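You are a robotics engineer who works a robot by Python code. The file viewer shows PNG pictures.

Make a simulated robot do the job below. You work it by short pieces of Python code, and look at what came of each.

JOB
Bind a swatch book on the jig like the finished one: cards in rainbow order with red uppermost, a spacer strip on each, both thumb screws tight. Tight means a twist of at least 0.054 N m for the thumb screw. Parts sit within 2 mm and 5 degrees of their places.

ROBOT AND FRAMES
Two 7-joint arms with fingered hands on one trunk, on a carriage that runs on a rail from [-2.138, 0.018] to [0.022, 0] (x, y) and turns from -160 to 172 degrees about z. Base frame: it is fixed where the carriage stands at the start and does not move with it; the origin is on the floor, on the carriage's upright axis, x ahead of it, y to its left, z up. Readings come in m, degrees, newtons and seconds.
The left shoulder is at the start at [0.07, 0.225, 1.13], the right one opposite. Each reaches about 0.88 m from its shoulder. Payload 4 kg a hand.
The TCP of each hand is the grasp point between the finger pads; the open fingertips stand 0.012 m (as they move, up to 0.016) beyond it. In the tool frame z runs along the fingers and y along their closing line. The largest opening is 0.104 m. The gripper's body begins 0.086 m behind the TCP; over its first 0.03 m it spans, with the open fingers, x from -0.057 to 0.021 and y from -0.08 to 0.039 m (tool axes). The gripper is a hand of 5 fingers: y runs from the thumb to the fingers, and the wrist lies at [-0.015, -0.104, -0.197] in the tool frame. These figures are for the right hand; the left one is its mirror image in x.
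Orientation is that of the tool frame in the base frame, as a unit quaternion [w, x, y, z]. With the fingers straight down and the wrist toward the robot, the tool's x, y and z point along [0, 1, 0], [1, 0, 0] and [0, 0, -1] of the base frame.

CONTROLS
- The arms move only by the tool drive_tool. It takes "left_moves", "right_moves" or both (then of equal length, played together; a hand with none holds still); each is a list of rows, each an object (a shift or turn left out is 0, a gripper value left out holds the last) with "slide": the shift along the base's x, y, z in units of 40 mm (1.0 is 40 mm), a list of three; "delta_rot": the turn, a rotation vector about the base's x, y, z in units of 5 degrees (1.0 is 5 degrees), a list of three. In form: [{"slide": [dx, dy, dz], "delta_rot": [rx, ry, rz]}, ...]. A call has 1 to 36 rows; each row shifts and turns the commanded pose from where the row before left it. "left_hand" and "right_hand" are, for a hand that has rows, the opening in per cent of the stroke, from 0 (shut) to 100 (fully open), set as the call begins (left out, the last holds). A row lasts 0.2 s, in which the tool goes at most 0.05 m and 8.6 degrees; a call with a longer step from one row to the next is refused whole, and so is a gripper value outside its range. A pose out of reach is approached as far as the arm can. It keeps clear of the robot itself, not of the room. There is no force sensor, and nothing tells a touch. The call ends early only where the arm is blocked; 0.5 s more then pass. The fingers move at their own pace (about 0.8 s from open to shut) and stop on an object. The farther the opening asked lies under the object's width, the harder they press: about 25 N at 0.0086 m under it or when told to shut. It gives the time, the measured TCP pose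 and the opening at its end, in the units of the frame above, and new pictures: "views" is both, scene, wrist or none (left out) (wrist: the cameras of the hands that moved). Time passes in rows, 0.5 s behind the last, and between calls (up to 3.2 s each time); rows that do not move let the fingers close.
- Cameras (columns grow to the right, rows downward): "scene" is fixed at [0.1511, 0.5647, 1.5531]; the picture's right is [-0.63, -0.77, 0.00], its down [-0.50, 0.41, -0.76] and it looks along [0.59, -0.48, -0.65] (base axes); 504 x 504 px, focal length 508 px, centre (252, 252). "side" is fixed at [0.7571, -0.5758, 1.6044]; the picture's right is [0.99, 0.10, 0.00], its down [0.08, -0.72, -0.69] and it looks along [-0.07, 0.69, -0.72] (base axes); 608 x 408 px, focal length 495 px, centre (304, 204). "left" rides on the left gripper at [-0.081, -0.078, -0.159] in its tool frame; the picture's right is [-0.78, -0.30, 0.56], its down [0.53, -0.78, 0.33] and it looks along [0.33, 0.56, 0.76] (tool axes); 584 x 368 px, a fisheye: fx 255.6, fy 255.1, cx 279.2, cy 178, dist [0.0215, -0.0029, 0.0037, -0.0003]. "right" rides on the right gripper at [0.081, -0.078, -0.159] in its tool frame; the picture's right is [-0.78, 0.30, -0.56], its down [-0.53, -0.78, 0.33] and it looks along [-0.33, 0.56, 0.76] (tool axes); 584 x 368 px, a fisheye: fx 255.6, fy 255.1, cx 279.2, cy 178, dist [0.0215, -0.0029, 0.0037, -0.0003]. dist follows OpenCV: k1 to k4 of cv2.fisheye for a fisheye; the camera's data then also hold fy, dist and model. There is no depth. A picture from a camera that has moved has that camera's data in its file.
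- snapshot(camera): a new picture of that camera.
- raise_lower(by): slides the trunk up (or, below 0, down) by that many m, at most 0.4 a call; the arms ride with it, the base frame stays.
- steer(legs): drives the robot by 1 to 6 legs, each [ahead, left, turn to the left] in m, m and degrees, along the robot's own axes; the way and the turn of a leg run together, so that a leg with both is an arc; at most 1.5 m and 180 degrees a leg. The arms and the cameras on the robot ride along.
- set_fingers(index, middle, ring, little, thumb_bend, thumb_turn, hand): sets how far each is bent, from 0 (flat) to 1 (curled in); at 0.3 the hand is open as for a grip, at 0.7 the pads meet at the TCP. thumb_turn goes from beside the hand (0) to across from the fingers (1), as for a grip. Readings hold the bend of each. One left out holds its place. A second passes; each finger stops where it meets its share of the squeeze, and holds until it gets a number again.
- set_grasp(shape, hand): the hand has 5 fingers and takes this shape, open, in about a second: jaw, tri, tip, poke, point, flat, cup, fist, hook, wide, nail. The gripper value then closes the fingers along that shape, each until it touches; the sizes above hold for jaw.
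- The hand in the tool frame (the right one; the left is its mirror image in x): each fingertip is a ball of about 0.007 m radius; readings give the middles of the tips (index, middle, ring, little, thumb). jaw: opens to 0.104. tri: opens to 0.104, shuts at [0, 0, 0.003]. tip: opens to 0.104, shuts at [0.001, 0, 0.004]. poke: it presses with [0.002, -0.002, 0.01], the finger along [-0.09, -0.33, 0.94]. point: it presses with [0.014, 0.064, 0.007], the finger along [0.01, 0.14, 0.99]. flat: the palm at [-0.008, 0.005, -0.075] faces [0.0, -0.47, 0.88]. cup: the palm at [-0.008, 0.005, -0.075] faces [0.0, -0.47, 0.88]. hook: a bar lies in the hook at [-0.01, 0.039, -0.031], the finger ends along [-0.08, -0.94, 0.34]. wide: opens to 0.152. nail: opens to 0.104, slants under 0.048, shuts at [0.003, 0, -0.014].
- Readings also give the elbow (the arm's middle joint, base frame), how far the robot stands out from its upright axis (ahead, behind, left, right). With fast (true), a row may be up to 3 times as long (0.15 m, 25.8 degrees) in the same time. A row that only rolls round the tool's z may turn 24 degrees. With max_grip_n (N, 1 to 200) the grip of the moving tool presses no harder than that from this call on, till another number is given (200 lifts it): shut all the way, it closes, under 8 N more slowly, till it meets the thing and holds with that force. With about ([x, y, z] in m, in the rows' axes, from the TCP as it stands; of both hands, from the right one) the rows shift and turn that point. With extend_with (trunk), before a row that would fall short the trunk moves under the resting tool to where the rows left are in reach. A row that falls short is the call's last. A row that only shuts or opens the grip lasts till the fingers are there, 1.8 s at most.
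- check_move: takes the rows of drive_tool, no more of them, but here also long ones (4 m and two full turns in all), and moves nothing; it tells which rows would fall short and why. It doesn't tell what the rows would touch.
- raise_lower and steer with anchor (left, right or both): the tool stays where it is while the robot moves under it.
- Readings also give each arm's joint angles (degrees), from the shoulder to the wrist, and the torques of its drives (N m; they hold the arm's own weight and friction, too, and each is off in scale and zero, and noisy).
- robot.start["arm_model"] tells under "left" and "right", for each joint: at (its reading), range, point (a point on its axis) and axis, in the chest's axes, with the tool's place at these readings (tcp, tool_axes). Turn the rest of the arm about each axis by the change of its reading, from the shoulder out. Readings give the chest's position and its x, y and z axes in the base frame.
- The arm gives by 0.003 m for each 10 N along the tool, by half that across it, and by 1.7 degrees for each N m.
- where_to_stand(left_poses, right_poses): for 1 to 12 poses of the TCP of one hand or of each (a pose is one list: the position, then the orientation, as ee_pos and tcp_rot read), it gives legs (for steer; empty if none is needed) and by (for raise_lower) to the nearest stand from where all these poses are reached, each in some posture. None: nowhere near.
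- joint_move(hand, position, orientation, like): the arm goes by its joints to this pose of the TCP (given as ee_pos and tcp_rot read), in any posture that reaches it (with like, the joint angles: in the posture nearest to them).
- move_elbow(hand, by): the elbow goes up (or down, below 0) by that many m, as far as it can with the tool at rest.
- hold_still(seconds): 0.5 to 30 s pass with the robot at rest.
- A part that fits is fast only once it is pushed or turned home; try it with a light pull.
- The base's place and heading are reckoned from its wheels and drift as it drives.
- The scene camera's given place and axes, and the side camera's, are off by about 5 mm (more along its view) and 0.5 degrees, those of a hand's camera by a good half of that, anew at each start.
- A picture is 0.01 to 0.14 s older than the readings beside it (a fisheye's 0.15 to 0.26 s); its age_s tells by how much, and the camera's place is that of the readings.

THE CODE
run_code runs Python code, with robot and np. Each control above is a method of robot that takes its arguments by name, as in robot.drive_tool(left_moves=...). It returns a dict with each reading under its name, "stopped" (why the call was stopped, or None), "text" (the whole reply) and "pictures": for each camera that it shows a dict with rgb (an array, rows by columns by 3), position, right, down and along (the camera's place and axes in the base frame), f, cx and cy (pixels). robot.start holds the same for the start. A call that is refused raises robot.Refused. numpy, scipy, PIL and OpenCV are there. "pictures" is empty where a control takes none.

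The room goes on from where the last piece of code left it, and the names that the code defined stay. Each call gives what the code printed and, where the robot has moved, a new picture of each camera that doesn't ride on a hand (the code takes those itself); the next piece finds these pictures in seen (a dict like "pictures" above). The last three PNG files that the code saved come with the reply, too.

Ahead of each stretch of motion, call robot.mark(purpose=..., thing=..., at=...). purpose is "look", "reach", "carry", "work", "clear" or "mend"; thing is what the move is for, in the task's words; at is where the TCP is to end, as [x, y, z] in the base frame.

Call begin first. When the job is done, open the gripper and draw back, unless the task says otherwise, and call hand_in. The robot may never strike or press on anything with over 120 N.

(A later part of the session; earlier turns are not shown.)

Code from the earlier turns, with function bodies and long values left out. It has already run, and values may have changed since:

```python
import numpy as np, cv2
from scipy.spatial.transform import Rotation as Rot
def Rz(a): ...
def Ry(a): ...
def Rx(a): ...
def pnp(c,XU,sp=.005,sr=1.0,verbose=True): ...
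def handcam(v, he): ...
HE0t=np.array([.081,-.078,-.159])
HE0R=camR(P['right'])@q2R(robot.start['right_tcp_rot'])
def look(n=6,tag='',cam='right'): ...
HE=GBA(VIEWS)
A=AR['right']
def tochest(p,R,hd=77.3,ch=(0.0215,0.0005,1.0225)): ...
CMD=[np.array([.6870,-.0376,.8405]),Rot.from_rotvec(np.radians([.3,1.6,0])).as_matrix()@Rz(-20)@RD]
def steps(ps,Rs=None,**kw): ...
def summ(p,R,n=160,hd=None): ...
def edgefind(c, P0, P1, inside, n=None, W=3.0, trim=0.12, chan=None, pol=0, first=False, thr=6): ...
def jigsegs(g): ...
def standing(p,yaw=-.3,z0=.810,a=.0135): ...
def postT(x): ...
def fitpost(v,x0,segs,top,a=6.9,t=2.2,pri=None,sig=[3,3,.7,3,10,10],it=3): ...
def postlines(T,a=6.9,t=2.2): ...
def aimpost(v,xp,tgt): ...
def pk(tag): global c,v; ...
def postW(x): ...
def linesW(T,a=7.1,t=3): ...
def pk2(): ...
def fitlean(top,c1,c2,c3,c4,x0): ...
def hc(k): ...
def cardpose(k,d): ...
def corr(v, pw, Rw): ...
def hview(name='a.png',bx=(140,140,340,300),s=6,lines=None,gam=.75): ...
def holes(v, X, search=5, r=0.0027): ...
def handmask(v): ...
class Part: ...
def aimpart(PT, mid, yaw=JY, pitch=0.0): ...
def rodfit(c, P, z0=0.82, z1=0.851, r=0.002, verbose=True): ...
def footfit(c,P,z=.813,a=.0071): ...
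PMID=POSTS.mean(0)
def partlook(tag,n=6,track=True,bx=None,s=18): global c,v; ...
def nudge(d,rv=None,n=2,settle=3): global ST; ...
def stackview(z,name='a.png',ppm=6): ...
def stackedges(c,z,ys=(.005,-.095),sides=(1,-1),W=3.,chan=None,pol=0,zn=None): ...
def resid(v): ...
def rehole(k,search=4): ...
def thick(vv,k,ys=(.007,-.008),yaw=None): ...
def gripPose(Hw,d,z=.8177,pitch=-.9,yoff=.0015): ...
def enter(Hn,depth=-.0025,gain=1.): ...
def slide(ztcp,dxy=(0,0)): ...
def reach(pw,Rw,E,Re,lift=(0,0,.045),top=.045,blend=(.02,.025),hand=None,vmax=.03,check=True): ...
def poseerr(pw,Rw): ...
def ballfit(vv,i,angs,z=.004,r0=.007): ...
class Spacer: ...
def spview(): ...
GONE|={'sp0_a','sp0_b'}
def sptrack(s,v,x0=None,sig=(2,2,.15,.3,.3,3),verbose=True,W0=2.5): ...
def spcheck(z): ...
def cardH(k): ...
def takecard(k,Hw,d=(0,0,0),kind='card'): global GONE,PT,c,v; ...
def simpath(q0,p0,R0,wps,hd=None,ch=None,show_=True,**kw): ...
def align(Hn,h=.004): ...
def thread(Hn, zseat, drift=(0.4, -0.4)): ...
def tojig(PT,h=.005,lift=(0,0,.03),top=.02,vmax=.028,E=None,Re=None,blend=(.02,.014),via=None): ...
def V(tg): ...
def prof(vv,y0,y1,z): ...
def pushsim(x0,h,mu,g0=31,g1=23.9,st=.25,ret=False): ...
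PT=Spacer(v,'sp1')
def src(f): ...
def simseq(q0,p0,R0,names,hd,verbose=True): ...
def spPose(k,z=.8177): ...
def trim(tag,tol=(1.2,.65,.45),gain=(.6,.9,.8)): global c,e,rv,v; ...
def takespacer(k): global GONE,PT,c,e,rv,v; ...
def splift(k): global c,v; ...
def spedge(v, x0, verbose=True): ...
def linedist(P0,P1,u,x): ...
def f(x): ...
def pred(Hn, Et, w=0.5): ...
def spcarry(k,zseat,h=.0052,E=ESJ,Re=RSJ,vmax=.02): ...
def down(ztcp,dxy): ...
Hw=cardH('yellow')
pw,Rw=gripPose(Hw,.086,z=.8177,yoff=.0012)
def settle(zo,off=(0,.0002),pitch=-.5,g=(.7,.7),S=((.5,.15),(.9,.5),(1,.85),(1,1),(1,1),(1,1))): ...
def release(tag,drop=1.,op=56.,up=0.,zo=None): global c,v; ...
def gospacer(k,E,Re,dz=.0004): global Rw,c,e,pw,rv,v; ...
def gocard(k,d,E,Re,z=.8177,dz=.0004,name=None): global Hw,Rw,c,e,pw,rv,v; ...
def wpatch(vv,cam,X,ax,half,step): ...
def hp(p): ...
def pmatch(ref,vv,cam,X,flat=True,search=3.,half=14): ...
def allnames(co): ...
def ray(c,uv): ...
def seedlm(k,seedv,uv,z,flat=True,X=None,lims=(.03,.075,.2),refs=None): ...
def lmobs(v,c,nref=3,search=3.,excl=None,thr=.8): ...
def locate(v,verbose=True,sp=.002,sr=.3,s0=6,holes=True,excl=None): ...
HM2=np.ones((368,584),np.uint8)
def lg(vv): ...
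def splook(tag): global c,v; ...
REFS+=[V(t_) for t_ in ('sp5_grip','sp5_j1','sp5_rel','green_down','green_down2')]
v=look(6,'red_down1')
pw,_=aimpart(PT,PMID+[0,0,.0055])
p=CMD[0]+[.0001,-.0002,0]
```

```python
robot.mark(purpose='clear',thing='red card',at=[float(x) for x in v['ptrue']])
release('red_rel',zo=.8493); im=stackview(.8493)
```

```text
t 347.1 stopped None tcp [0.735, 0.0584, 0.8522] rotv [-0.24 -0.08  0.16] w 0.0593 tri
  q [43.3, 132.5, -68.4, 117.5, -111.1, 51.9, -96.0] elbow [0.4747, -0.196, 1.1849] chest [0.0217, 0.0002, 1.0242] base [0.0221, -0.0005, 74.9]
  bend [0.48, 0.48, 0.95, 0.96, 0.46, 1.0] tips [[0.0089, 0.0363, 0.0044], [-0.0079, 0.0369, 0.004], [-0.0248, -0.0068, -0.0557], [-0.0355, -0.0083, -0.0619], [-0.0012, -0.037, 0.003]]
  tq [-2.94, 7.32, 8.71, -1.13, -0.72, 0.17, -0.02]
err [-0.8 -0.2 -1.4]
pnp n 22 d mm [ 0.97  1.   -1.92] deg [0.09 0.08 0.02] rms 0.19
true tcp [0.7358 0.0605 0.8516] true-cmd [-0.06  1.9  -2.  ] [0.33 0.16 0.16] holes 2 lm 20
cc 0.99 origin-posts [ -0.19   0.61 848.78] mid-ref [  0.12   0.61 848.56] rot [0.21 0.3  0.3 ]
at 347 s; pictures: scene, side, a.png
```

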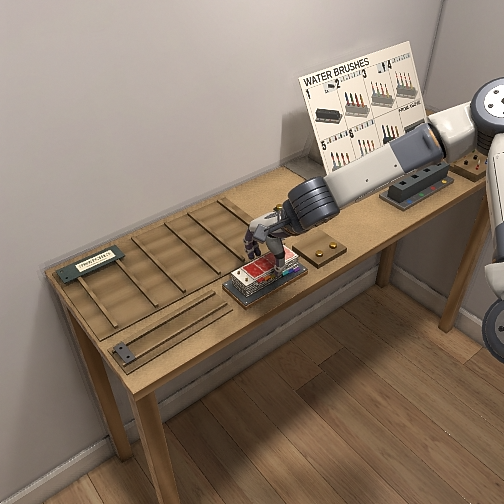

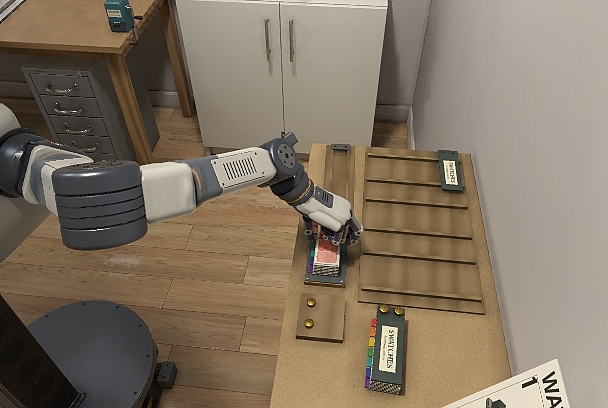

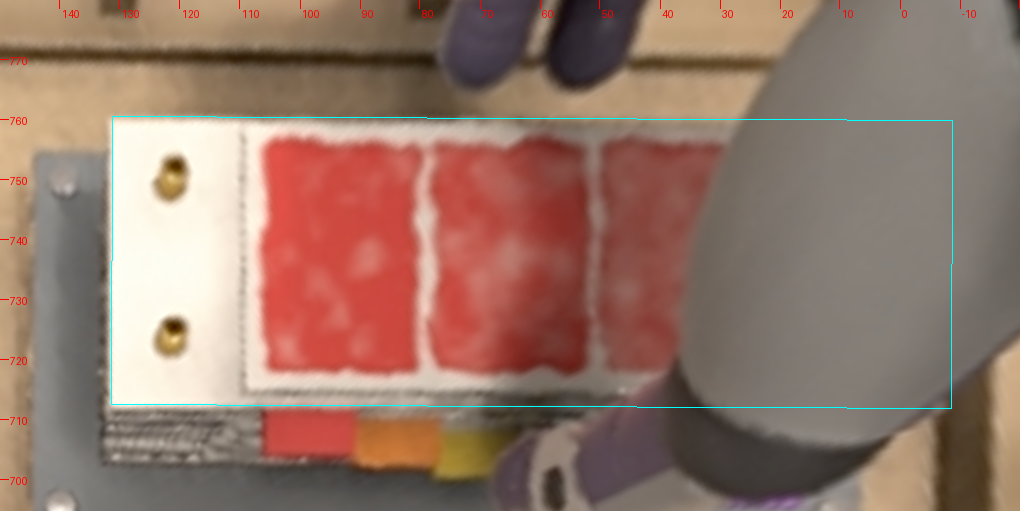

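```python
Hw=cardH('front'); pf,Rf=gripPose(Hw,.059,z=.8183,yoff=.0012); print(pf)
def maxx(hd,cz,pitch=0.,roll=0.,q0=(70,60,-40,30,-146,72,-132),q4min=12):
    R=Rx(roll)@Ry(-pitch)@Rf; q=np.array(q0,float); best=None
    for x in np.arange(.92,1.03,.002):
        q,e_=A.ik(*tochest(np.array([x,pf[1],pf[2]]),R,hd,(.0215,0,cz)),q,mar=1)
        if e_>1e-4 or q[3]<q4min: break
        best=(round(x,3),q.round(0).tolist())
    return best
for hd_ in (74.9,80,85,90,95):
    for cz in (1.024,.97,.92):
        print(hd_,cz,maxx(hd_,cz))
for p_ in (5,10,15,20): print('pitch',p_,maxx(74.9,1.024,p_),maxx(85,1.024,p_))
pw_,Rw_=spPose('sp6'); o=simpath(ST['right_joint angles'],CMD[0],CMD[1],[(CMD[0]+[0,.005,.02],None),(pw_+[0,0,.05],Rw_),(pw_,Rw_)],vmax=.03,blend=(.012,.025))
```

```text
[1.0056441  0.32883799 0.8183    ]
74.9 1.024 (0.948, [80.0, 53.0, -44.0, 16.0, -152.0, 64.0, -140.0])
74.9 0.97 (0.948, [89.0, 52.0, -45.0, 13.0, -155.0, 67.0, -144.0])
74.9 0.92 (0.942, [96.0, 51.0, -46.0, 13.0, -158.0, 71.0, -145.0])
80 1.024 (0.958, [80.0, 59.0, -42.0, 14.0, -152.0, 62.0, -143.0])
80 0.97 (0.956, [88.0, 59.0, -43.0, 15.0, -155.0, 67.0, -145.0])
80 0.92 (0.95, [95.0, 59.0, -44.0, 15.0, -159.0, 72.0, -147.0])
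85 1.024 (0.964, [78.0, 66.0, -39.0, 13.0, -150.0, 61.0, -145.0])
85 0.97 (0.962, [87.0, 66.0, -40.0, 14.0, -156.0, 66.0, -148.0])
85 0.92 (0.956, [95.0, 65.0, -41.0, 15.0, -161.0, 71.0, -150.0])
90 1.024 (0.966, [70.0, 73.0, -34.0, 16.0, -147.0, 61.0, -146.0])
90 0.97 (0.964, [82.0, 73.0, -34.0, 17.0, -156.0, 67.0, -149.0])
90 0.92 (0.96, [99.0, 71.0, -42.0, 13.0, -163.0, 70.0, -152.0])
95 1.024 (0.966, [59.0, 81.0, -32.0, 17.0, -138.0, 60.0, -147.0])
95 0.97 (0.966, [82.0, 78.0, -26.0, 13.0, -162.0, 65.0, -153.0])
95 0.92 (0.96, [101.0, 78.0, -43.0, 14.0, -163.0, 70.0, -154.0])
pitch 5 (0.966, [81.0, 52.0, -44.0, 13.0, -155.0, 57.0, -139.0]) (0.98, [75.0, 66.0, -38.0, 14.0, -153.0, 56.0, -143.0])
pitch 10 (0.98, [78.0, 53.0, -45.0, 15.0, -158.0, 54.0, -135.0]) (0.994, [71.0, 67.0, -38.0, 17.0, -154.0, 53.0, -139.0])
pitch 15 (0.994, [77.0, 52.0, -45.0, 15.0, -162.0, 49.0, -131.0]) (1.008, [69.0, 67.0, -39.0, 16.0, -157.0, 48.0, -135.0])
pitch 20 (1.006, [76.0, 53.0, -50.0, 15.0, -163.0, 45.0, -125.0]) (1.02, [67.0, 66.0, -39.0, 17.0, -161.0, 43.0, -129.0])
[0.736 0.061 0.864] [  43.  133.  -67.  117. -109.   53.  -97.] [ 0.47 -0.2   1.19] 0.0000
[0.736 0.079 0.873] [  42.  132.  -63.  117. -108.   56.  -97.] [ 0.48 -0.19  1.19] 0.0000
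[0.737 0.108 0.873] [  39.  128.  -58.  115. -109.   59.  -95.] [ 0.5  -0.18  1.18] 0.0000
[0.737 0.138 0.872] [  37.  123.  -53.  114. -109.   63.  -93.] [ 0.52 -0.16  1.17] 0.0000
[0.738 0.167 0.872] [  34.  118.  -47.  112. -111.   67.  -92.] [ 0.53 -0.14  1.16] 0.0000
[0.739 0.197 0.871] [  31.  113.  -41.  109. -112.   72.  -91.] [ 0.55 -0.12  1.14] 0.0000
[0.739 0.226 0.871] [  27.  107.  -33.  106. -115.   78.  -92.] [ 0.57 -0.1   1.11] 0.0000
[0.74  0.255 0.87 ] [  24.   98.  -23.  103. -120.   86.  -95.] [ 0.58 -0.08  1.07] 0.0000
[0.741 0.285 0.87 ] [  27.   83.  -14.   99. -133.   98. -103.] [ 0.59 -0.04  0.99] 0.0000
[0.741 0.314 0.869] [  38.   73.  -18.   95. -141.  103. -108.] [0.59 0.   0.95] 0.0000
[0.742 0.344 0.869] [  45.   67.  -22.   90. -147.  105. -111.] [0.59 0.04 0.94] 0.0000
[0.743 0.373 0.867] [  51.   62.  -26.   85. -151.  105. -113.] [0.58 0.07 0.93] 0.0000
[0.743 0.389 0.844] [  50.   60.  -27.   82. -153.  102. -112.] [0.57 0.08 0.92] 0.0000
[0.743 0.389 0.825] [  48.   60.  -27.   82. -153.  100. -110.] [0.57 0.07 0.92] 0.0000
[0.743 0.389 0.818] [  47.   60.  -27.   82. -153.   99. -110.] [0.57 0.07 0.91] 0.0000
at 347 s; pictures: none, as the robot has not moved
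```

```python
REFS+=[V(t_) for t_ in ('red_j1','red_rel')]
gospacer('sp6',(-1.8,2.6,-2.3),(.05,.35,.12),dz=.0002)
```

```text
margins [90. 14. 80. 27. 12. 10. 60.] end [  47.   60.  -27.   82. -152.   99. -110.] maxstep 15.0
t 350.6 stopped None tcp [0.7443, 0.3867, 0.8185] rotv [-0.16 -1.3   1.3 ] w 0.0594 tri
  q [54.4, 64.7, -40.9, 82.3, -145.1, 96.2, -104.3] elbow [0.5861, 0.0596, 0.9442] chest [0.0217, 0.0002, 1.0238] base [0.0221, -0.0005, 74.9]
  bend [0.48, 0.48, 0.95, 0.96, 0.46, 1.0] tips [[0.0089, 0.0363, 0.0044], [-0.0079, 0.0369, 0.004], [-0.0241, -0.0076, -0.0552], [-0.0355, -0.0083, -0.0619], [0.0, -0.0368, 0.0028]]
  tq [11.99, 6.5, 9.69, 4.88, -0.89, 0.0, -0.01]
  rows 17 err mm [-0.6  0.6 -1.7] deg [-0.12 -0.05  0.01]
pnp n 5 d mm [ 0.54  2.5  -1.8 ] deg [-0.12  0.06  0.  ] rms 0.09
true tcp [0.7436 0.3884 0.8171] true-cmd [-1.31  2.27 -3.1 ] [-0.1   0.11  0.14] holes 2 lm 3
pose err mm [ 0.49 -0.33 -0.6 ] deg [-0.15 -0.24  0.02]
tips [[0.7818, 0.3969, 0.8134], [0.7828, 0.3802, 0.8139], [0.7089, 0.3862, 0.8136]]
spacer holes in tool [[ -0.98 -12.33   1.96]
 [ -0.93  13.68   2.41]]
at 351 s; pictures: scene, side, a.png
```

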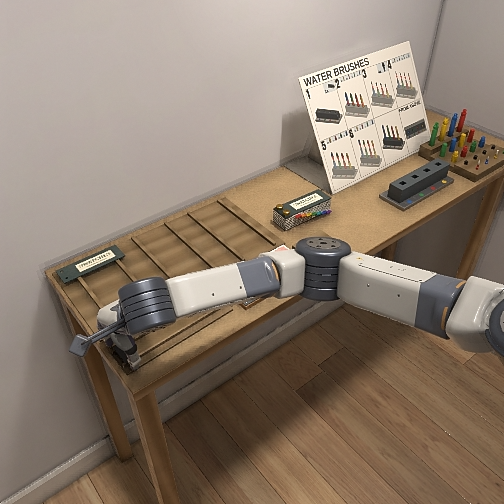

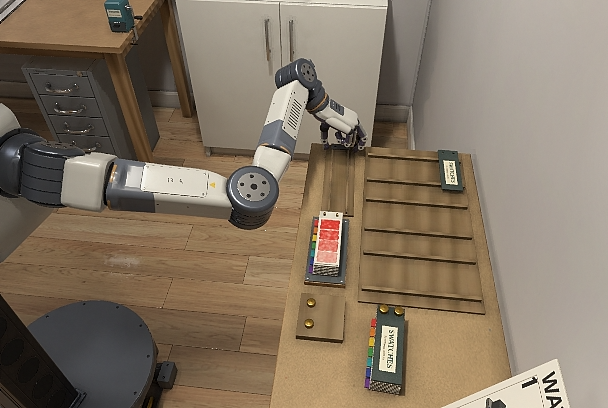

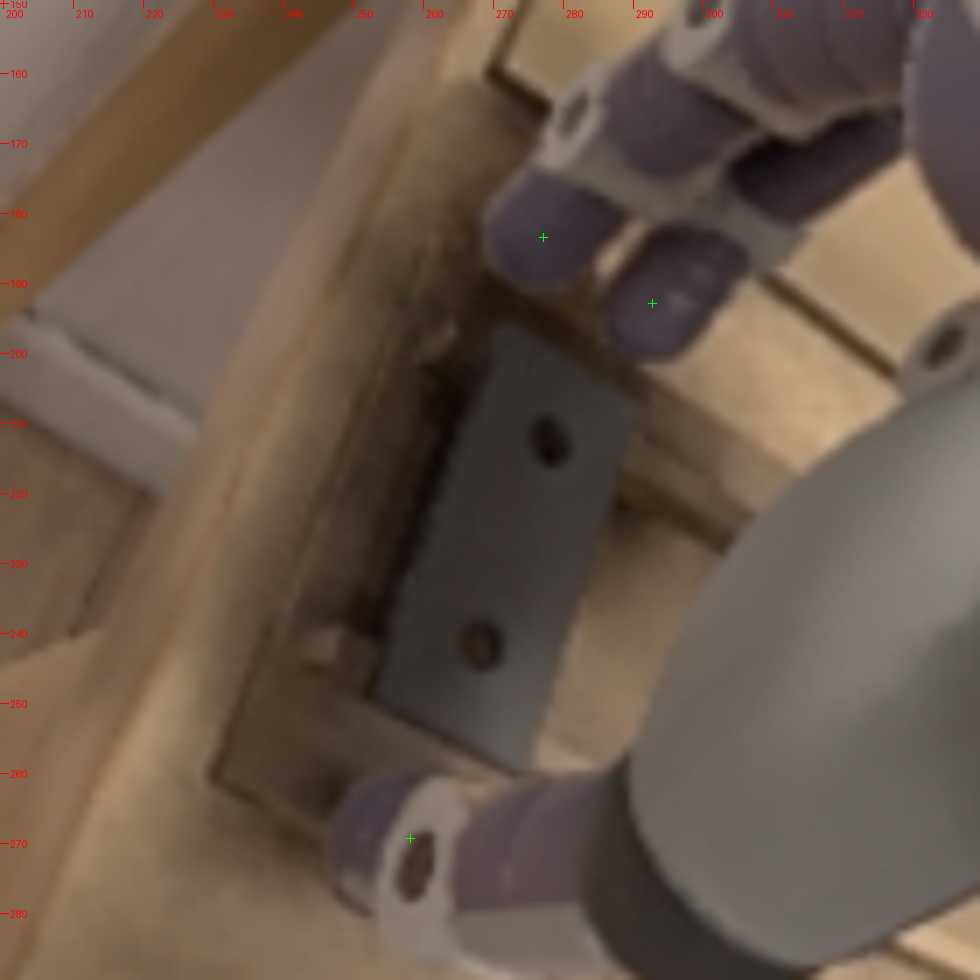

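```python
v=look(8,'sp6_down1'); c=locate(v); e,rv=poseerr(pw,Rw); resid(v); print(v['lm']); hview(bx=(150,20,440,330),s=4)
```

```text
pnp n 5 d mm [ 0.54  2.5  -1.81] deg [-0.12  0.06 -0.  ] rms 0.09
true tcp [0.7436 0.3884 0.8171] true-cmd [-1.32  2.27 -3.1 ] [-0.1   0.11  0.14] holes 2 lm 3
pose err mm [ 0.48 -0.33 -0.6 ] deg [-0.15 -0.24  0.02]
{'front_a': [0.06, 0.05], 'sp6_b': [-0.0, 0.02]}
{'fl1': [-0.11, 0.03], 'lab1': [-0.0, -0.04], 'lab2': [-0.11, -0.22]}
tips [[0.7818, 0.3969, 0.8134], [0.7828, 0.3802, 0.8139], [0.7089, 0.3862, 0.8136]]
at 351 s; pictures: a.png
```

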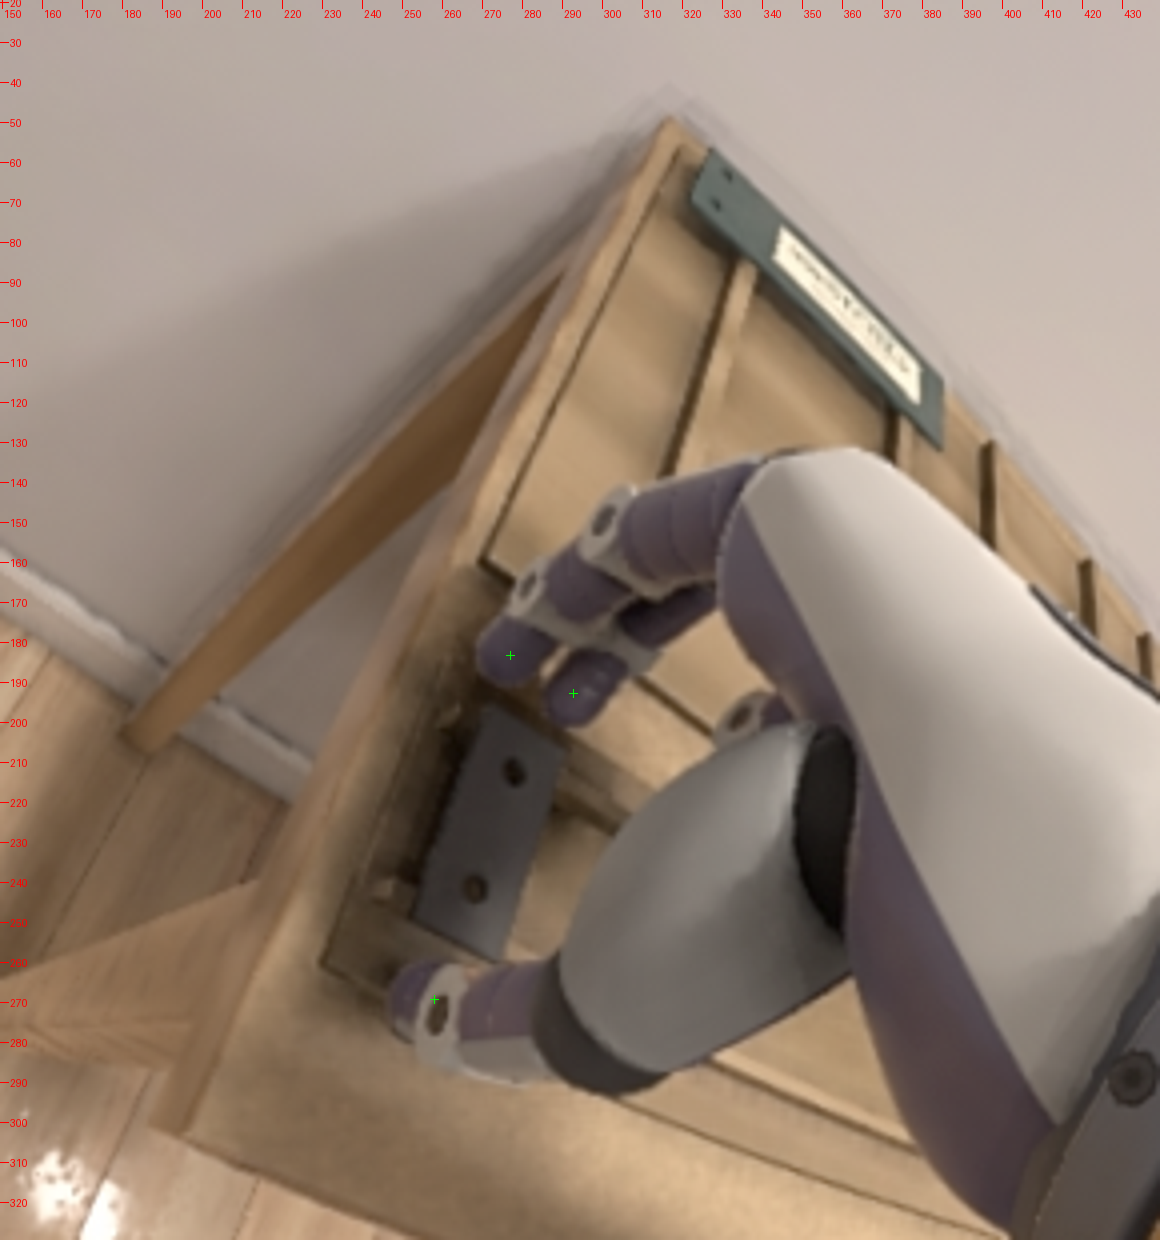

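```python
nudge((0,0,.35),n=1,settle=3); v=look(6,'sp6_down2'); c=locate(v); e,rv=poseerr(pw,Rw)
if abs(e[1])<.85 and abs(e[2])<.55:
    GONE|={'sp6_a','sp6_b'}; v0=v
    r=steps([CMD[0]]*3,right_hand=40.,max_grip_n=3.5)
    v=look(6,'sp6_grip'); c=locate(v); PT=Spacer(v0,'sp6'); PT.track(v); spview()
```

```text
t 351.5 None q [54.4, 64.7, -40.9, 82.3, -145.1, 96.2, -104.3] tq [12.78, 6.04, 9.43, 4.96, -1.04, 0.0, 0.0] w 0.0594 err [-0.5  0.5 -2.2]
pnp n 5 d mm [ 0.39  2.18 -1.62] deg [-0.05  0.05  0.04] rms 0.09
true tcp [0.7436 0.3882 0.817 ] true-cmd [-1.27  2.11 -3.54] [-0.03  0.09  0.18] holes 1 lm 4
pose err mm [ 0.53 -0.49 -0.69] deg [-0.08 -0.26  0.06]
at 352 s; pictures: scene, side
```

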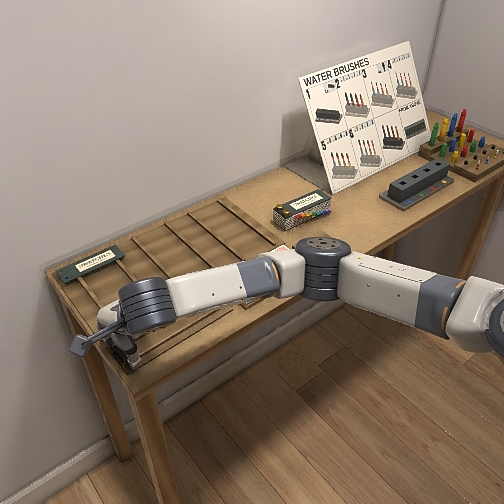

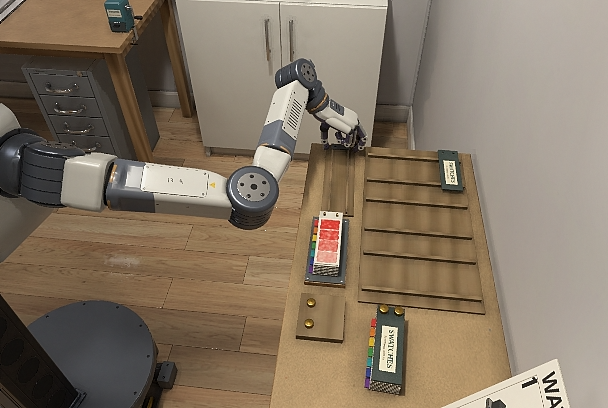

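```python
nudge((0,.1,.35),n=1,settle=3); v=look(6,'sp6_down3'); c=locate(v); e,rv=poseerr(pw,Rw)
if abs(e[1])<.95 and abs(e[2])<.55:
    GONE|={'sp6_a','sp6_b'}; v0=v
    r=steps([CMD[0]]*3,right_hand=40.,max_grip_n=3.5)
    v=look(6,'sp6_grip'); c=locate(v); PT=Spacer(v0,'sp6'); PT.track(v); spview()
```

```text
t 352.4 None q [54.4, 64.7, -40.9, 82.3, -145.1, 96.2, -104.3] tq [12.73, 5.55, 9.42, 4.77, -0.92, -0.02, -0.08] w 0.0594 err [-0.5  0.5 -2.6]
pnp n 5 d mm [ 0.34  2.1  -1.58] deg [-0.05  0.04  0.05] rms 0.11
true tcp [0.7436 0.3883 0.817 ] true-cmd [-1.3   2.06 -3.85] [-0.03  0.09  0.19] holes 1 lm 4
pose err mm [ 0.5  -0.44 -0.65] deg [-0.08 -0.26  0.07]
at 352 s; pictures: scene, side
```

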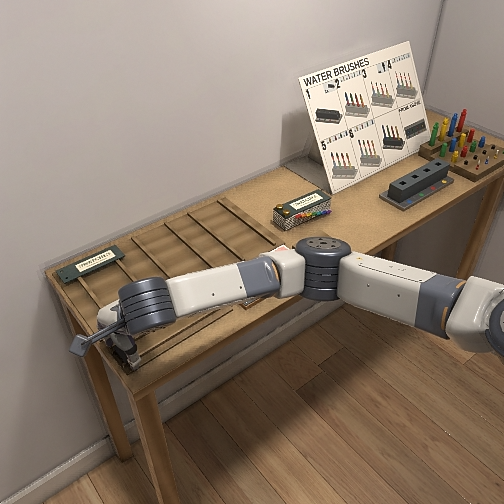

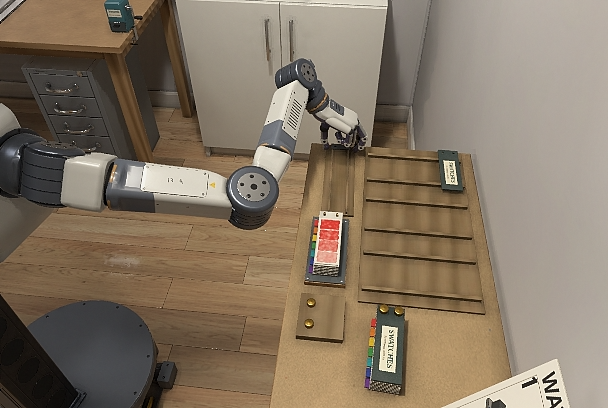

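```python
nudge((0,0,.5),n=1,settle=3); v=look(6,'sp6_down4'); c=locate(v); e,rv=poseerr(pw,Rw)
if abs(e[1])<.95 and abs(e[2])<.55:
    GONE|={'sp6_a','sp6_b'}; v0=v
    r=steps([CMD[0]]*3,right_hand=40.,max_grip_n=3.5)
    v=look(6,'sp6_grip'); c=locate(v); PT=Spacer(v0,'sp6'); PT.track(v); spview()
```

```text
t 353.3 None q [54.5, 64.7, -40.9, 82.3, -145.1, 96.3, -104.3] tq [12.49, 6.25, 9.27, 4.54, -0.97, 0.09, 0.04] w 0.0594 err [-1.1  0.7 -0.1]
pnp n 4 d mm [-1.25  0.81 -1.43] deg [-0.02 -0.03  0.04] rms 0.07
true tcp [0.7423 0.3885 0.8183] true-cmd [-2.64  2.23 -3.11] [-0.02  0.02  0.23] holes 1 lm 3
pose err mm [-0.84 -0.27  0.59] deg [-0.07 -0.33  0.11]
at 353 s; pictures: scene, side
```

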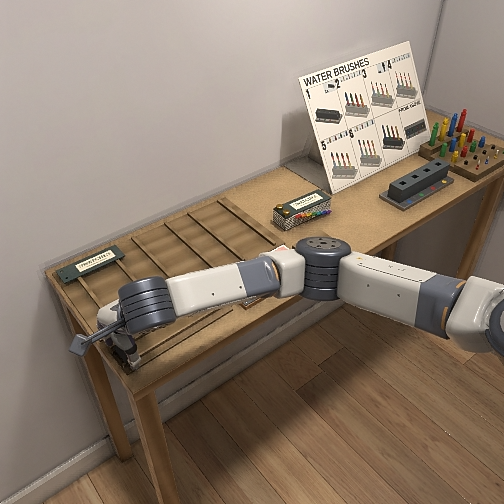

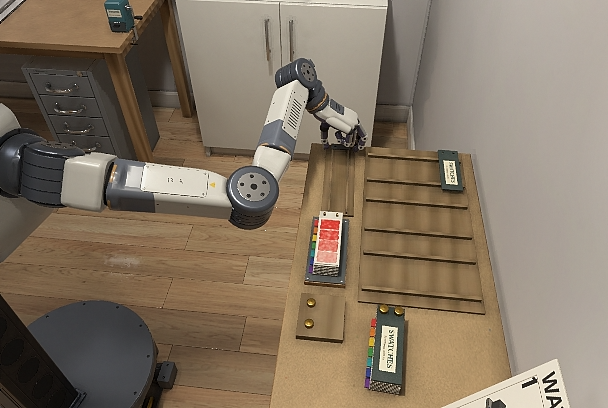

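```python
def scenept(cam,uv,zt=.806):
    d=ray(cam,uv); t=cam['t']; P=t+d*(zt-t[2])/d[2] if d[2]<0 else None
    if P is not None and .666<P[0]<1.06 and -.28<P[1]<.415: return P,True
    s=[x for x in ((0-t[2])/d[2],(1.085-t[0])/d[0]) if x>0]
    P=t+d*min(s); return P,P[2]<.01
def relpose(ref,v,zt=.806,excl=None,verbose=True,search=3,cam0=None):
    g=lg(ref); m=cv2.erode(HM2,np.ones((13,13),np.uint8)); C=cv2.goodFeaturesToTrack(cv2.GaussianBlur(g,(0,0),1),150,.004,9,mask=m,blockSize=7)[:,0]
    c0=handcam(v,HE); cam=cam0 or ref['pnp']; XU=[]
    for it in range(2):
        XU=[]
        for u in C:
            X,flat=scenept(ref['pnp'],u.astype(float),zt)
            if X[2]<.7 and not (X[0]<.75 and X[1]<.95): continue
            if excl is not None and excl(X): continue
            mm=pmatch(ref,v,cam,X,flat,search=search,half=10)
            if mm and mm[1]>.9: XU.append((X,mm[0],.15))
        cam,_=pnp(dict(c0,R=cam['R'],t=cam['t']),XU,sp=.005,sr=1.,verbose=verbose and it==1)
    Rc=HE0R@Rot.from_rotvec(HE[3:]).as_matrix().T; Rt=cam['R'].T@Rc; pt=cam['t']-Rt@(HE0t+HE[:3])
    if verbose: print('rel',((pt-ref['ptrue'])*1e3).round(2),np.degrees(Rot.from_matrix(Rt@ref['Rtrue'].T).as_rotvec()).round(2),'->',pt.round(4))
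    return cam,pt,Rt
v=look(8,'sp6_down5'); c=locate(v)
_=relpose(V('sp6_down1'),v); _=relpose(V('sp6_down1'),V('sp6_down3'))
print('from sp5'); _=relpose(V('sp5_grip'),v,search=4,cam0=v['pnp'],excl=lambda X:.715<X[0]<.78 and .33<X[1]<.37 and X[2]>.7)
```

```text
pnp n 4 d mm [-1.23  0.79 -1.43] deg [-0.02 -0.03  0.04] rms 0.07
true tcp [0.7423 0.3884 0.8183] true-cmd [-2.62  2.22 -3.11] [-0.02  0.02  0.23] holes 1 lm 3
pnp n 74 d mm [-0.05 -0.02 -0.03] deg [ 0. -0.  0.] rms 0.35
rel [-0.14  0.    0.69] [ 0.05 -0.02  0.03] -> [0.7434 0.3884 0.8178]
pnp n 77 d mm [-0.01 -0.01  0.01] deg [ 0. -0.  0.] rms 0.22
rel [0.   0.01 0.02] [ 0.06 -0.01  0.04] -> [0.7436 0.3884 0.8171]
from sp5
pnp n 28 d mm [ 3.25  0.73 -0.05] deg [-0.06  0.22 -0.19] rms 0.4
rel [ 5.57 33.56 -0.12] [-0.13 -0.03 -0.25] -> [0.7487 0.389  0.8174]
at 353 s; pictures: none, as the robot has not moved
```

```python
def setpose(v,res): v['pnp'],v['ptrue'],v['Rtrue']=res; return res[0]
c=setpose(v,relpose(V('sp6_down1'),v)); v0=v; GONE|={'sp6_a','sp6_b'}
r=steps([CMD[0]]*3,right_hand=40.,max_grip_n=3.5)
v=look(6,'sp6_grip'); c=setpose(v,relpose(v0,v)); PT=Spacer(v0,'sp6'); PT.track(v); spview()
```

```text
pnp n 74 d mm [-0.05 -0.02 -0.03] deg [ 0. -0.  0.] rms 0.35
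rel [-0.14  0.    0.69] [ 0.05 -0.02  0.03] -> [0.7434 0.3884 0.8178]
t 354.9 stopped None tcp [0.7438, 0.3869, 0.8213] rotv [-0.16 -1.3   1.3 ] w 0.0446 tri
  q [54.5, 64.7, -40.9, 82.3, -145.1, 96.3, -104.3] elbow [0.5823, 0.06, 0.9428] chest [0.0217, 0.0002, 1.0238] base [0.0221, -0.0005, 74.9]
  bend [0.54, 0.54, 0.99, 1.0, 0.52, 1.0] tips [[0.0089, 0.0281, 0.0044], [-0.0095, 0.0282, 0.004], [-0.0246, -0.008, -0.0611], [-0.0361, -0.0081, -0.0668], [0.0, -0.0318, 0.0034]]
  tq [12.25, 5.59, 9.28, 4.67, -0.96, 0.1, -0.02]
err [-1.1  0.7 -0.1]
pnp n 74 d mm [-0.   -0.   -0.01] deg [ 0. -0.  0.] rms 0.04
rel [-0.04 -0.03 -0.03] [ 0. -0.  0.] -> [0.7434 0.3884 0.8178]
track [-0.28  0.08 -0.02 -0.13 -0.01  0.47  0.01] n 11 46 rms 0.60 holes(tool mm) [[-1.16, -12.13, 2.62], [-1.34, 13.87, 3.08]]
at 355 s; pictures: scene, side, a.png
```

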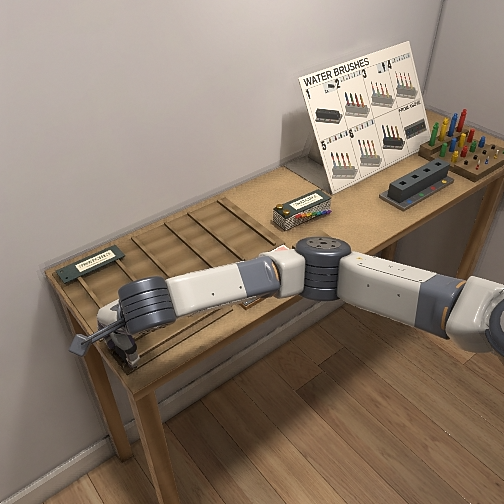

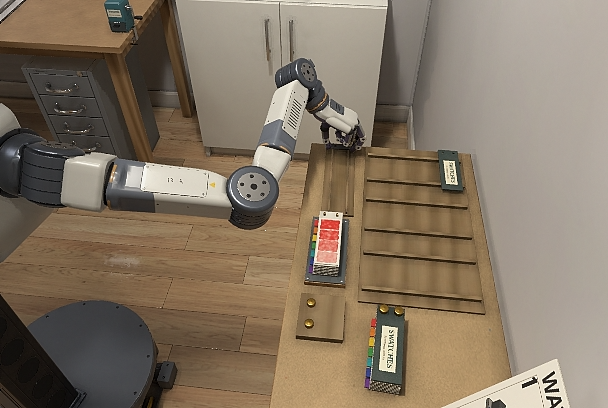

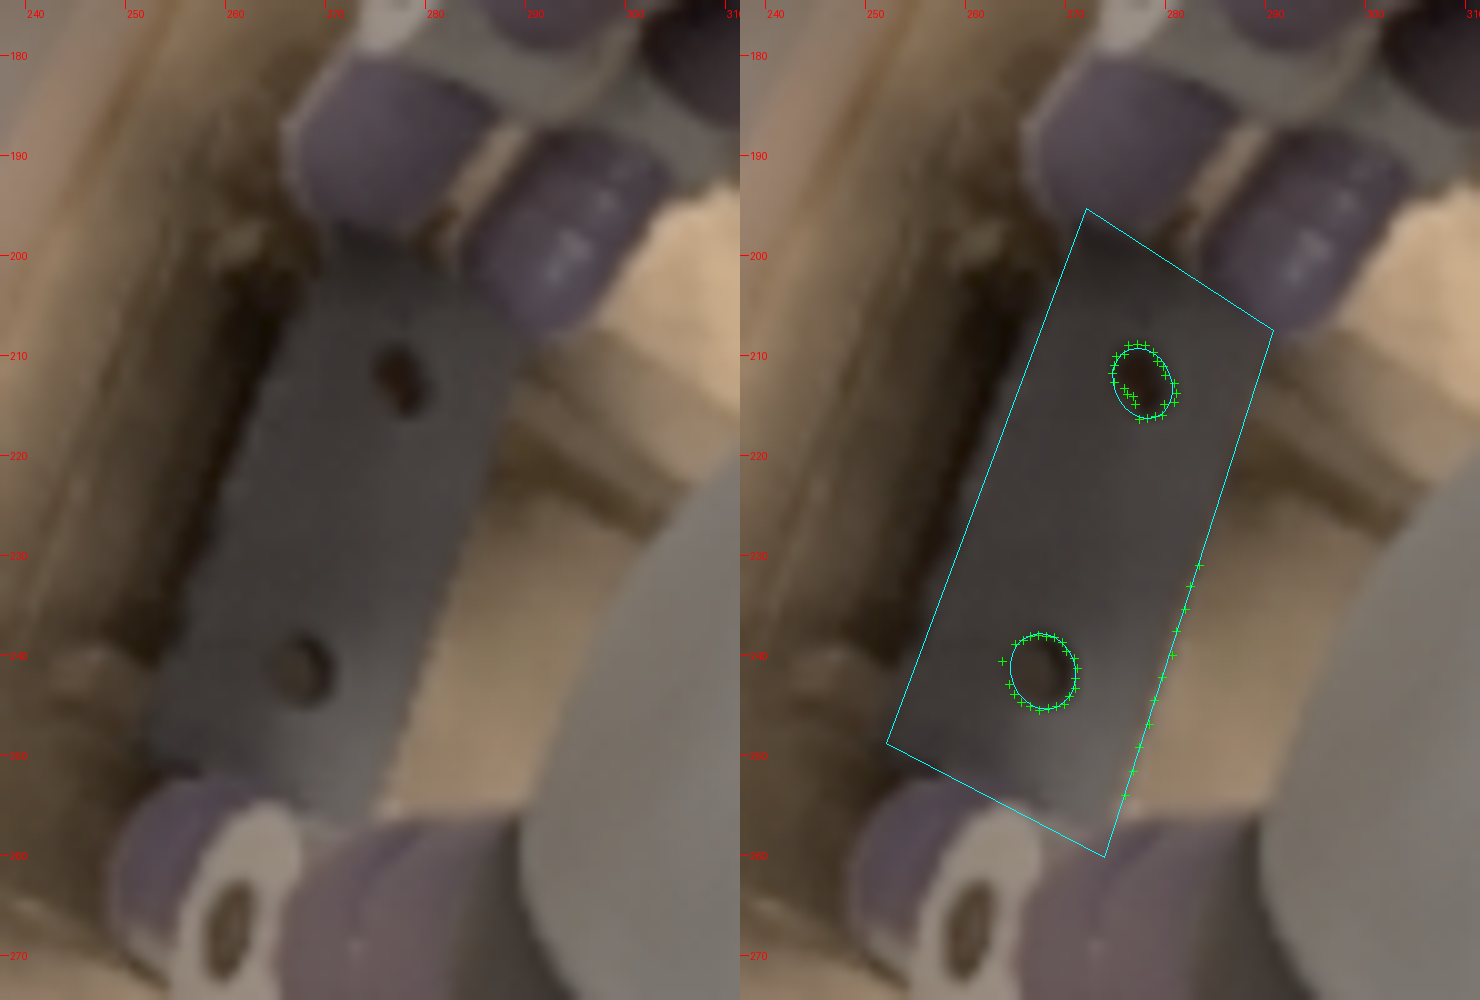

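```python
ESJ=np.array([-.9,2.0,-2.0])/1e3; RSJ=np.array([-.05,.3,0.05])
spcarry('sp6',.8512,h=.005,E=ESJ,Re=RSJ); Hn=splook('sp6_j1')
```

```text
margins [109.  25.  86.  28.  19.  14.  65.] end [  48.  122.  -61.  116. -114.   66.  -94.] maxstep 5.0
t 359.4 stopped None tcp [0.736, 0.1229, 0.8621] rotv [ 0.   -0.97 -0.08] w 0.0445 tri
  q [48.3, 121.5, -61.1, 115.7, -114.3, 66.7, -94.0] elbow [0.5166, -0.18, 1.1396] chest [0.0211, 0.0006, 1.0234] base [0.0221, -0.0005, 74.9]
  bend [0.54, 0.54, 0.99, 1.0, 0.52, 1.0] tips [[0.0083, 0.0281, 0.0027], [-0.0095, 0.0282, 0.004], [-0.0244, -0.0059, -0.0606], [-0.0357, -0.0066, -0.0672], [0.0, -0.0318, 0.0034]]
  tq [-1.79, 7.21, 10.27, -0.69, -0.88, 0.22, 0.0]
pnp n 22 d mm [-0.11  1.26 -1.34] deg [0.02 0.09 0.06] rms 0.21
true tcp [0.7352 0.1236 0.861 ] true-cmd [-1.32  2.99 -2.55] [0.21 0.51 0.03] holes 3 lm 19
  edge 24 [1.98 0.21] mad 0.07
  edge 24 [-0.    0.69] mad 0.08
holes-posts mm [[-0.29, 1.31, 4.49], [-0.59, 1.23, 4.4]] mean [-0.44  1.27  4.45] rot [ 0.27  0.21 -0.51]
at 359 s; pictures: scene, side, a.png
```

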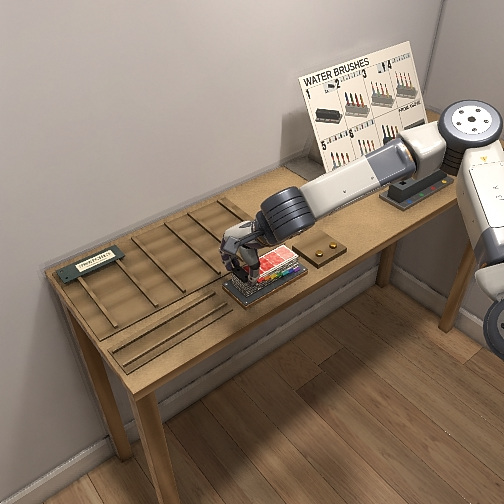

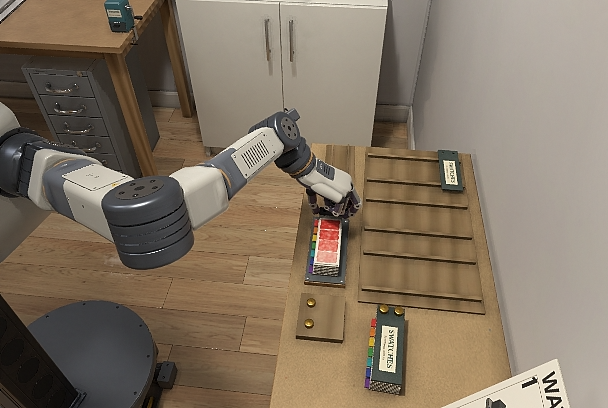

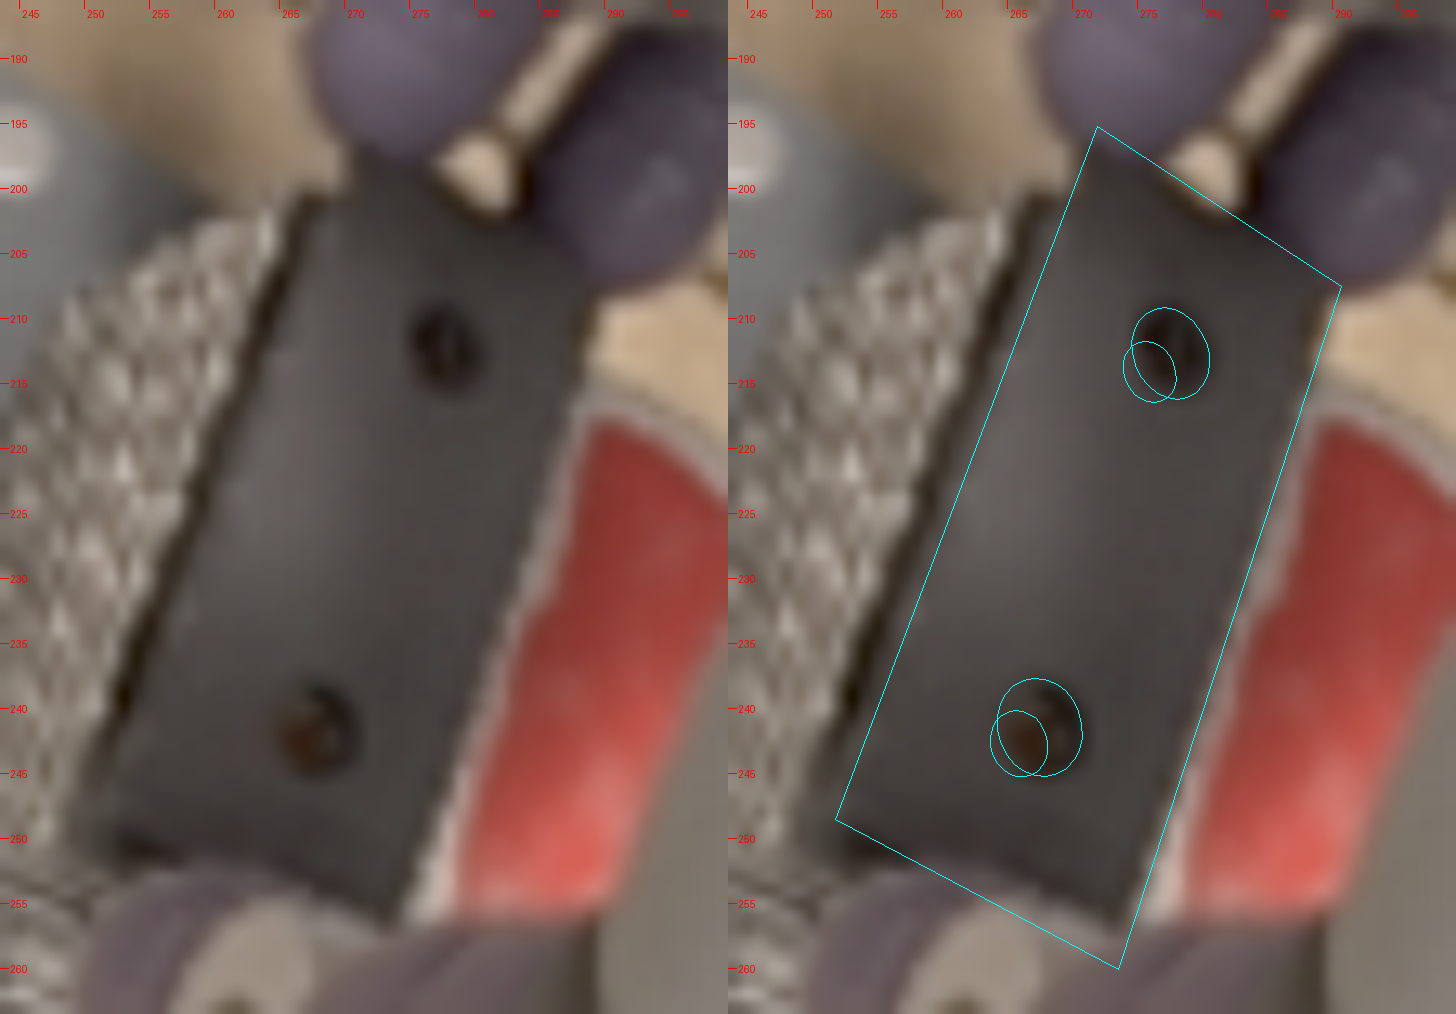

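```python
p=CMD[0]+[.0002,-.0007,0]; r=steps([p+[0,0,-.0066*s] for s in (.12,.3,.55,.8,1,1,1)])
Hn=splook('sp6_in')
```

```text
t 360.9 stopped None tcp [0.7362, 0.1223, 0.8555] rotv [-0.16 -0.97 -0.08] w 0.0445 tri
  q [48.1, 121.3, -62.1, 115.7, -115.1, 65.9, -93.3] elbow [0.5171, -0.1814, 1.1405] chest [0.0212, 0.0006, 1.0234] base [0.0221, -0.0005, 74.9]
  bend [0.54, 0.54, 0.99, 1.0, 0.52, 1.0] tips [[0.0083, 0.0281, 0.0027], [-0.0095, 0.0282, 0.004], [-0.0244, -0.0059, -0.0606], [-0.0357, -0.0066, -0.0672], [-0.0009, -0.0313, 0.0029]]
  tq [-1.03, 7.51, 10.06, -0.63, -0.97, 0.16, -0.04]
err [-0.5  2.4 -1.4]
pnp n 22 d mm [-0.71  0.68 -0.14] deg [ 0.02  0.05 -0.1 ] rms 0.24
true tcp [0.7361 0.1225 0.8545] true-cmd [-0.61  2.6  -2.38] [ 0.13  0.47 -0.03] holes 3 lm 19
  edge 24 [0.01 1.49] mad 0.40
  edge 24 [-1.06  0.11] mad 0.09
holes-posts mm [[0.64, -0.95, -1.95], [0.34, -0.8, -2.03]] mean [ 0.49 -0.88 -1.99] rot [0.17 0.17 0.  ]
at 361 s; pictures: scene, side, a.png
```

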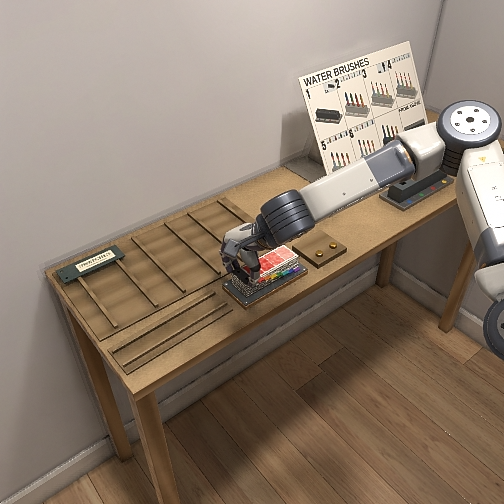

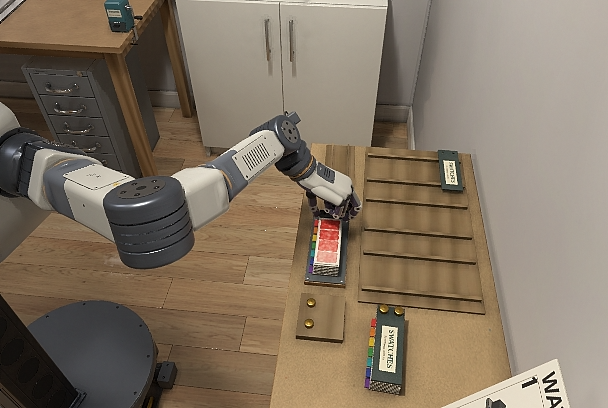

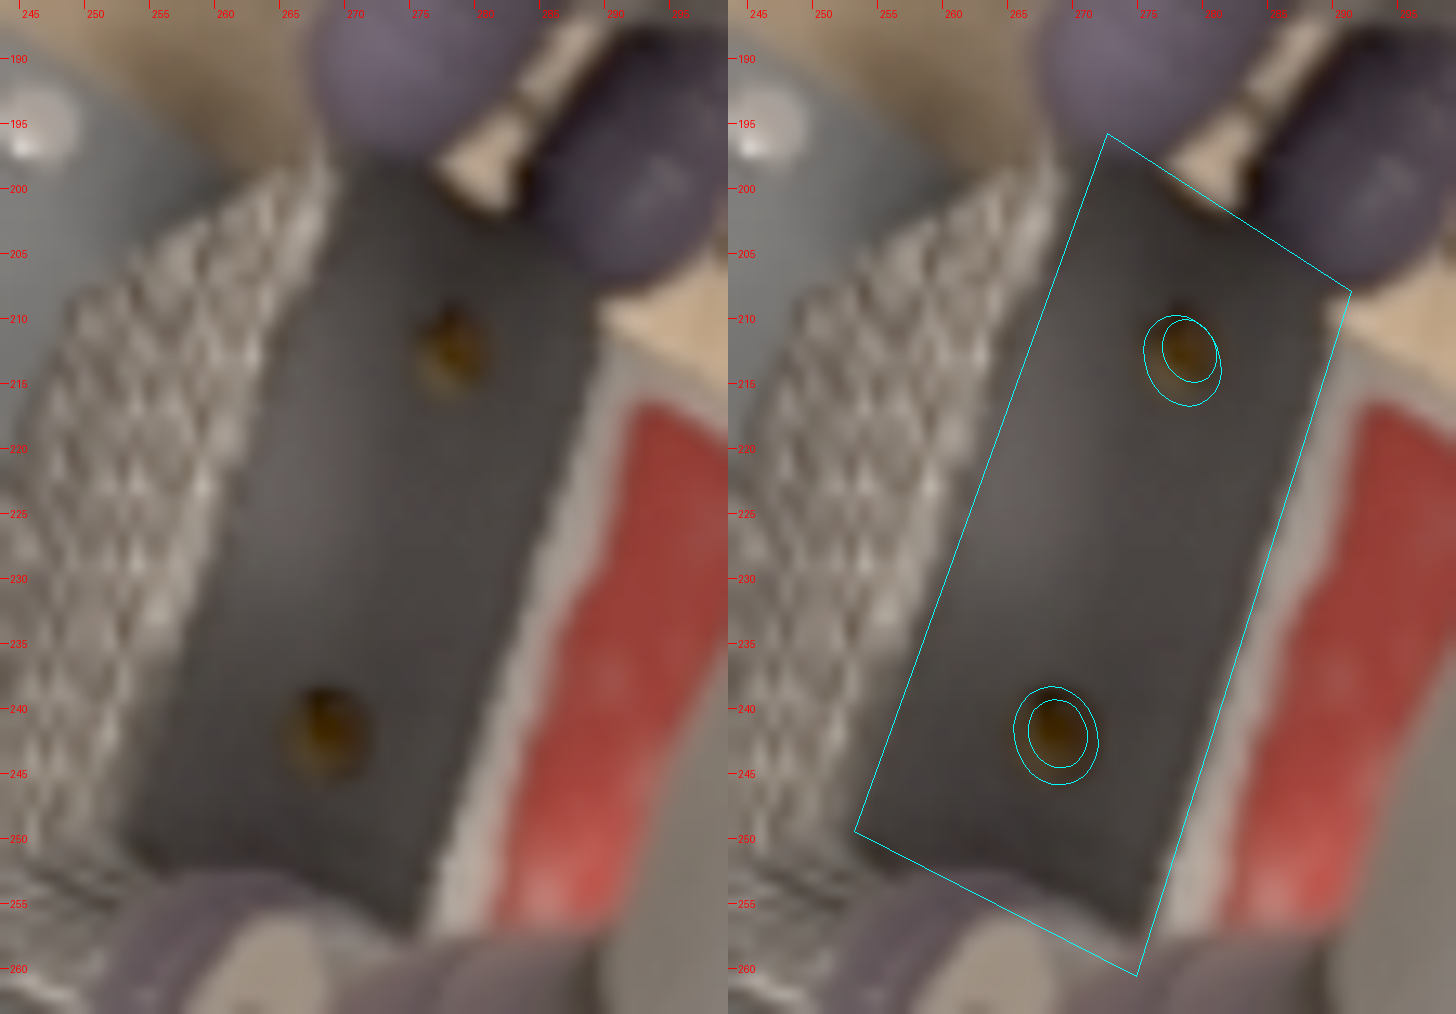

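```python
robot.mark(purpose='clear',thing='spacer strip',at=[float(x) for x in v['ptrue']])
release('sp6_rel'); spcheck(.8512)
```

```text
t 362.5 stopped None tcp [0.7362, 0.1223, 0.8556] rotv [ 0.   -0.97 -0.08] w 0.0573 tri
  q [48.1, 121.4, -62.1, 115.7, -115.1, 65.9, -93.3] elbow [0.5171, -0.1814, 1.1405] chest [0.0212, 0.0006, 1.0234] base [0.0221, -0.0005, 74.9]
  bend [0.48, 0.48, 0.96, 0.96, 0.48, 1.0] tips [[0.0096, 0.0351, 0.0043], [-0.0087, 0.0358, 0.0043], [-0.0252, -0.0059, -0.0577], [-0.0355, -0.0086, -0.0621], [0.0, -0.0389, 0.0026]]
  tq [-0.55, 7.22, 9.7, -0.16, -0.97, 0.11, -0.06]
err [-0.5  2.4 -1.3]
pnp n 22 d mm [-0.54  0.69 -0.13] deg [ 0.01  0.07 -0.09] rms 0.26
true tcp [0.7362 0.1226 0.8546] true-cmd [-0.56  2.64 -2.3 ] [ 0.14  0.49 -0.02] holes 3 lm 19
at 363 s; pictures: scene, side, a.png
```

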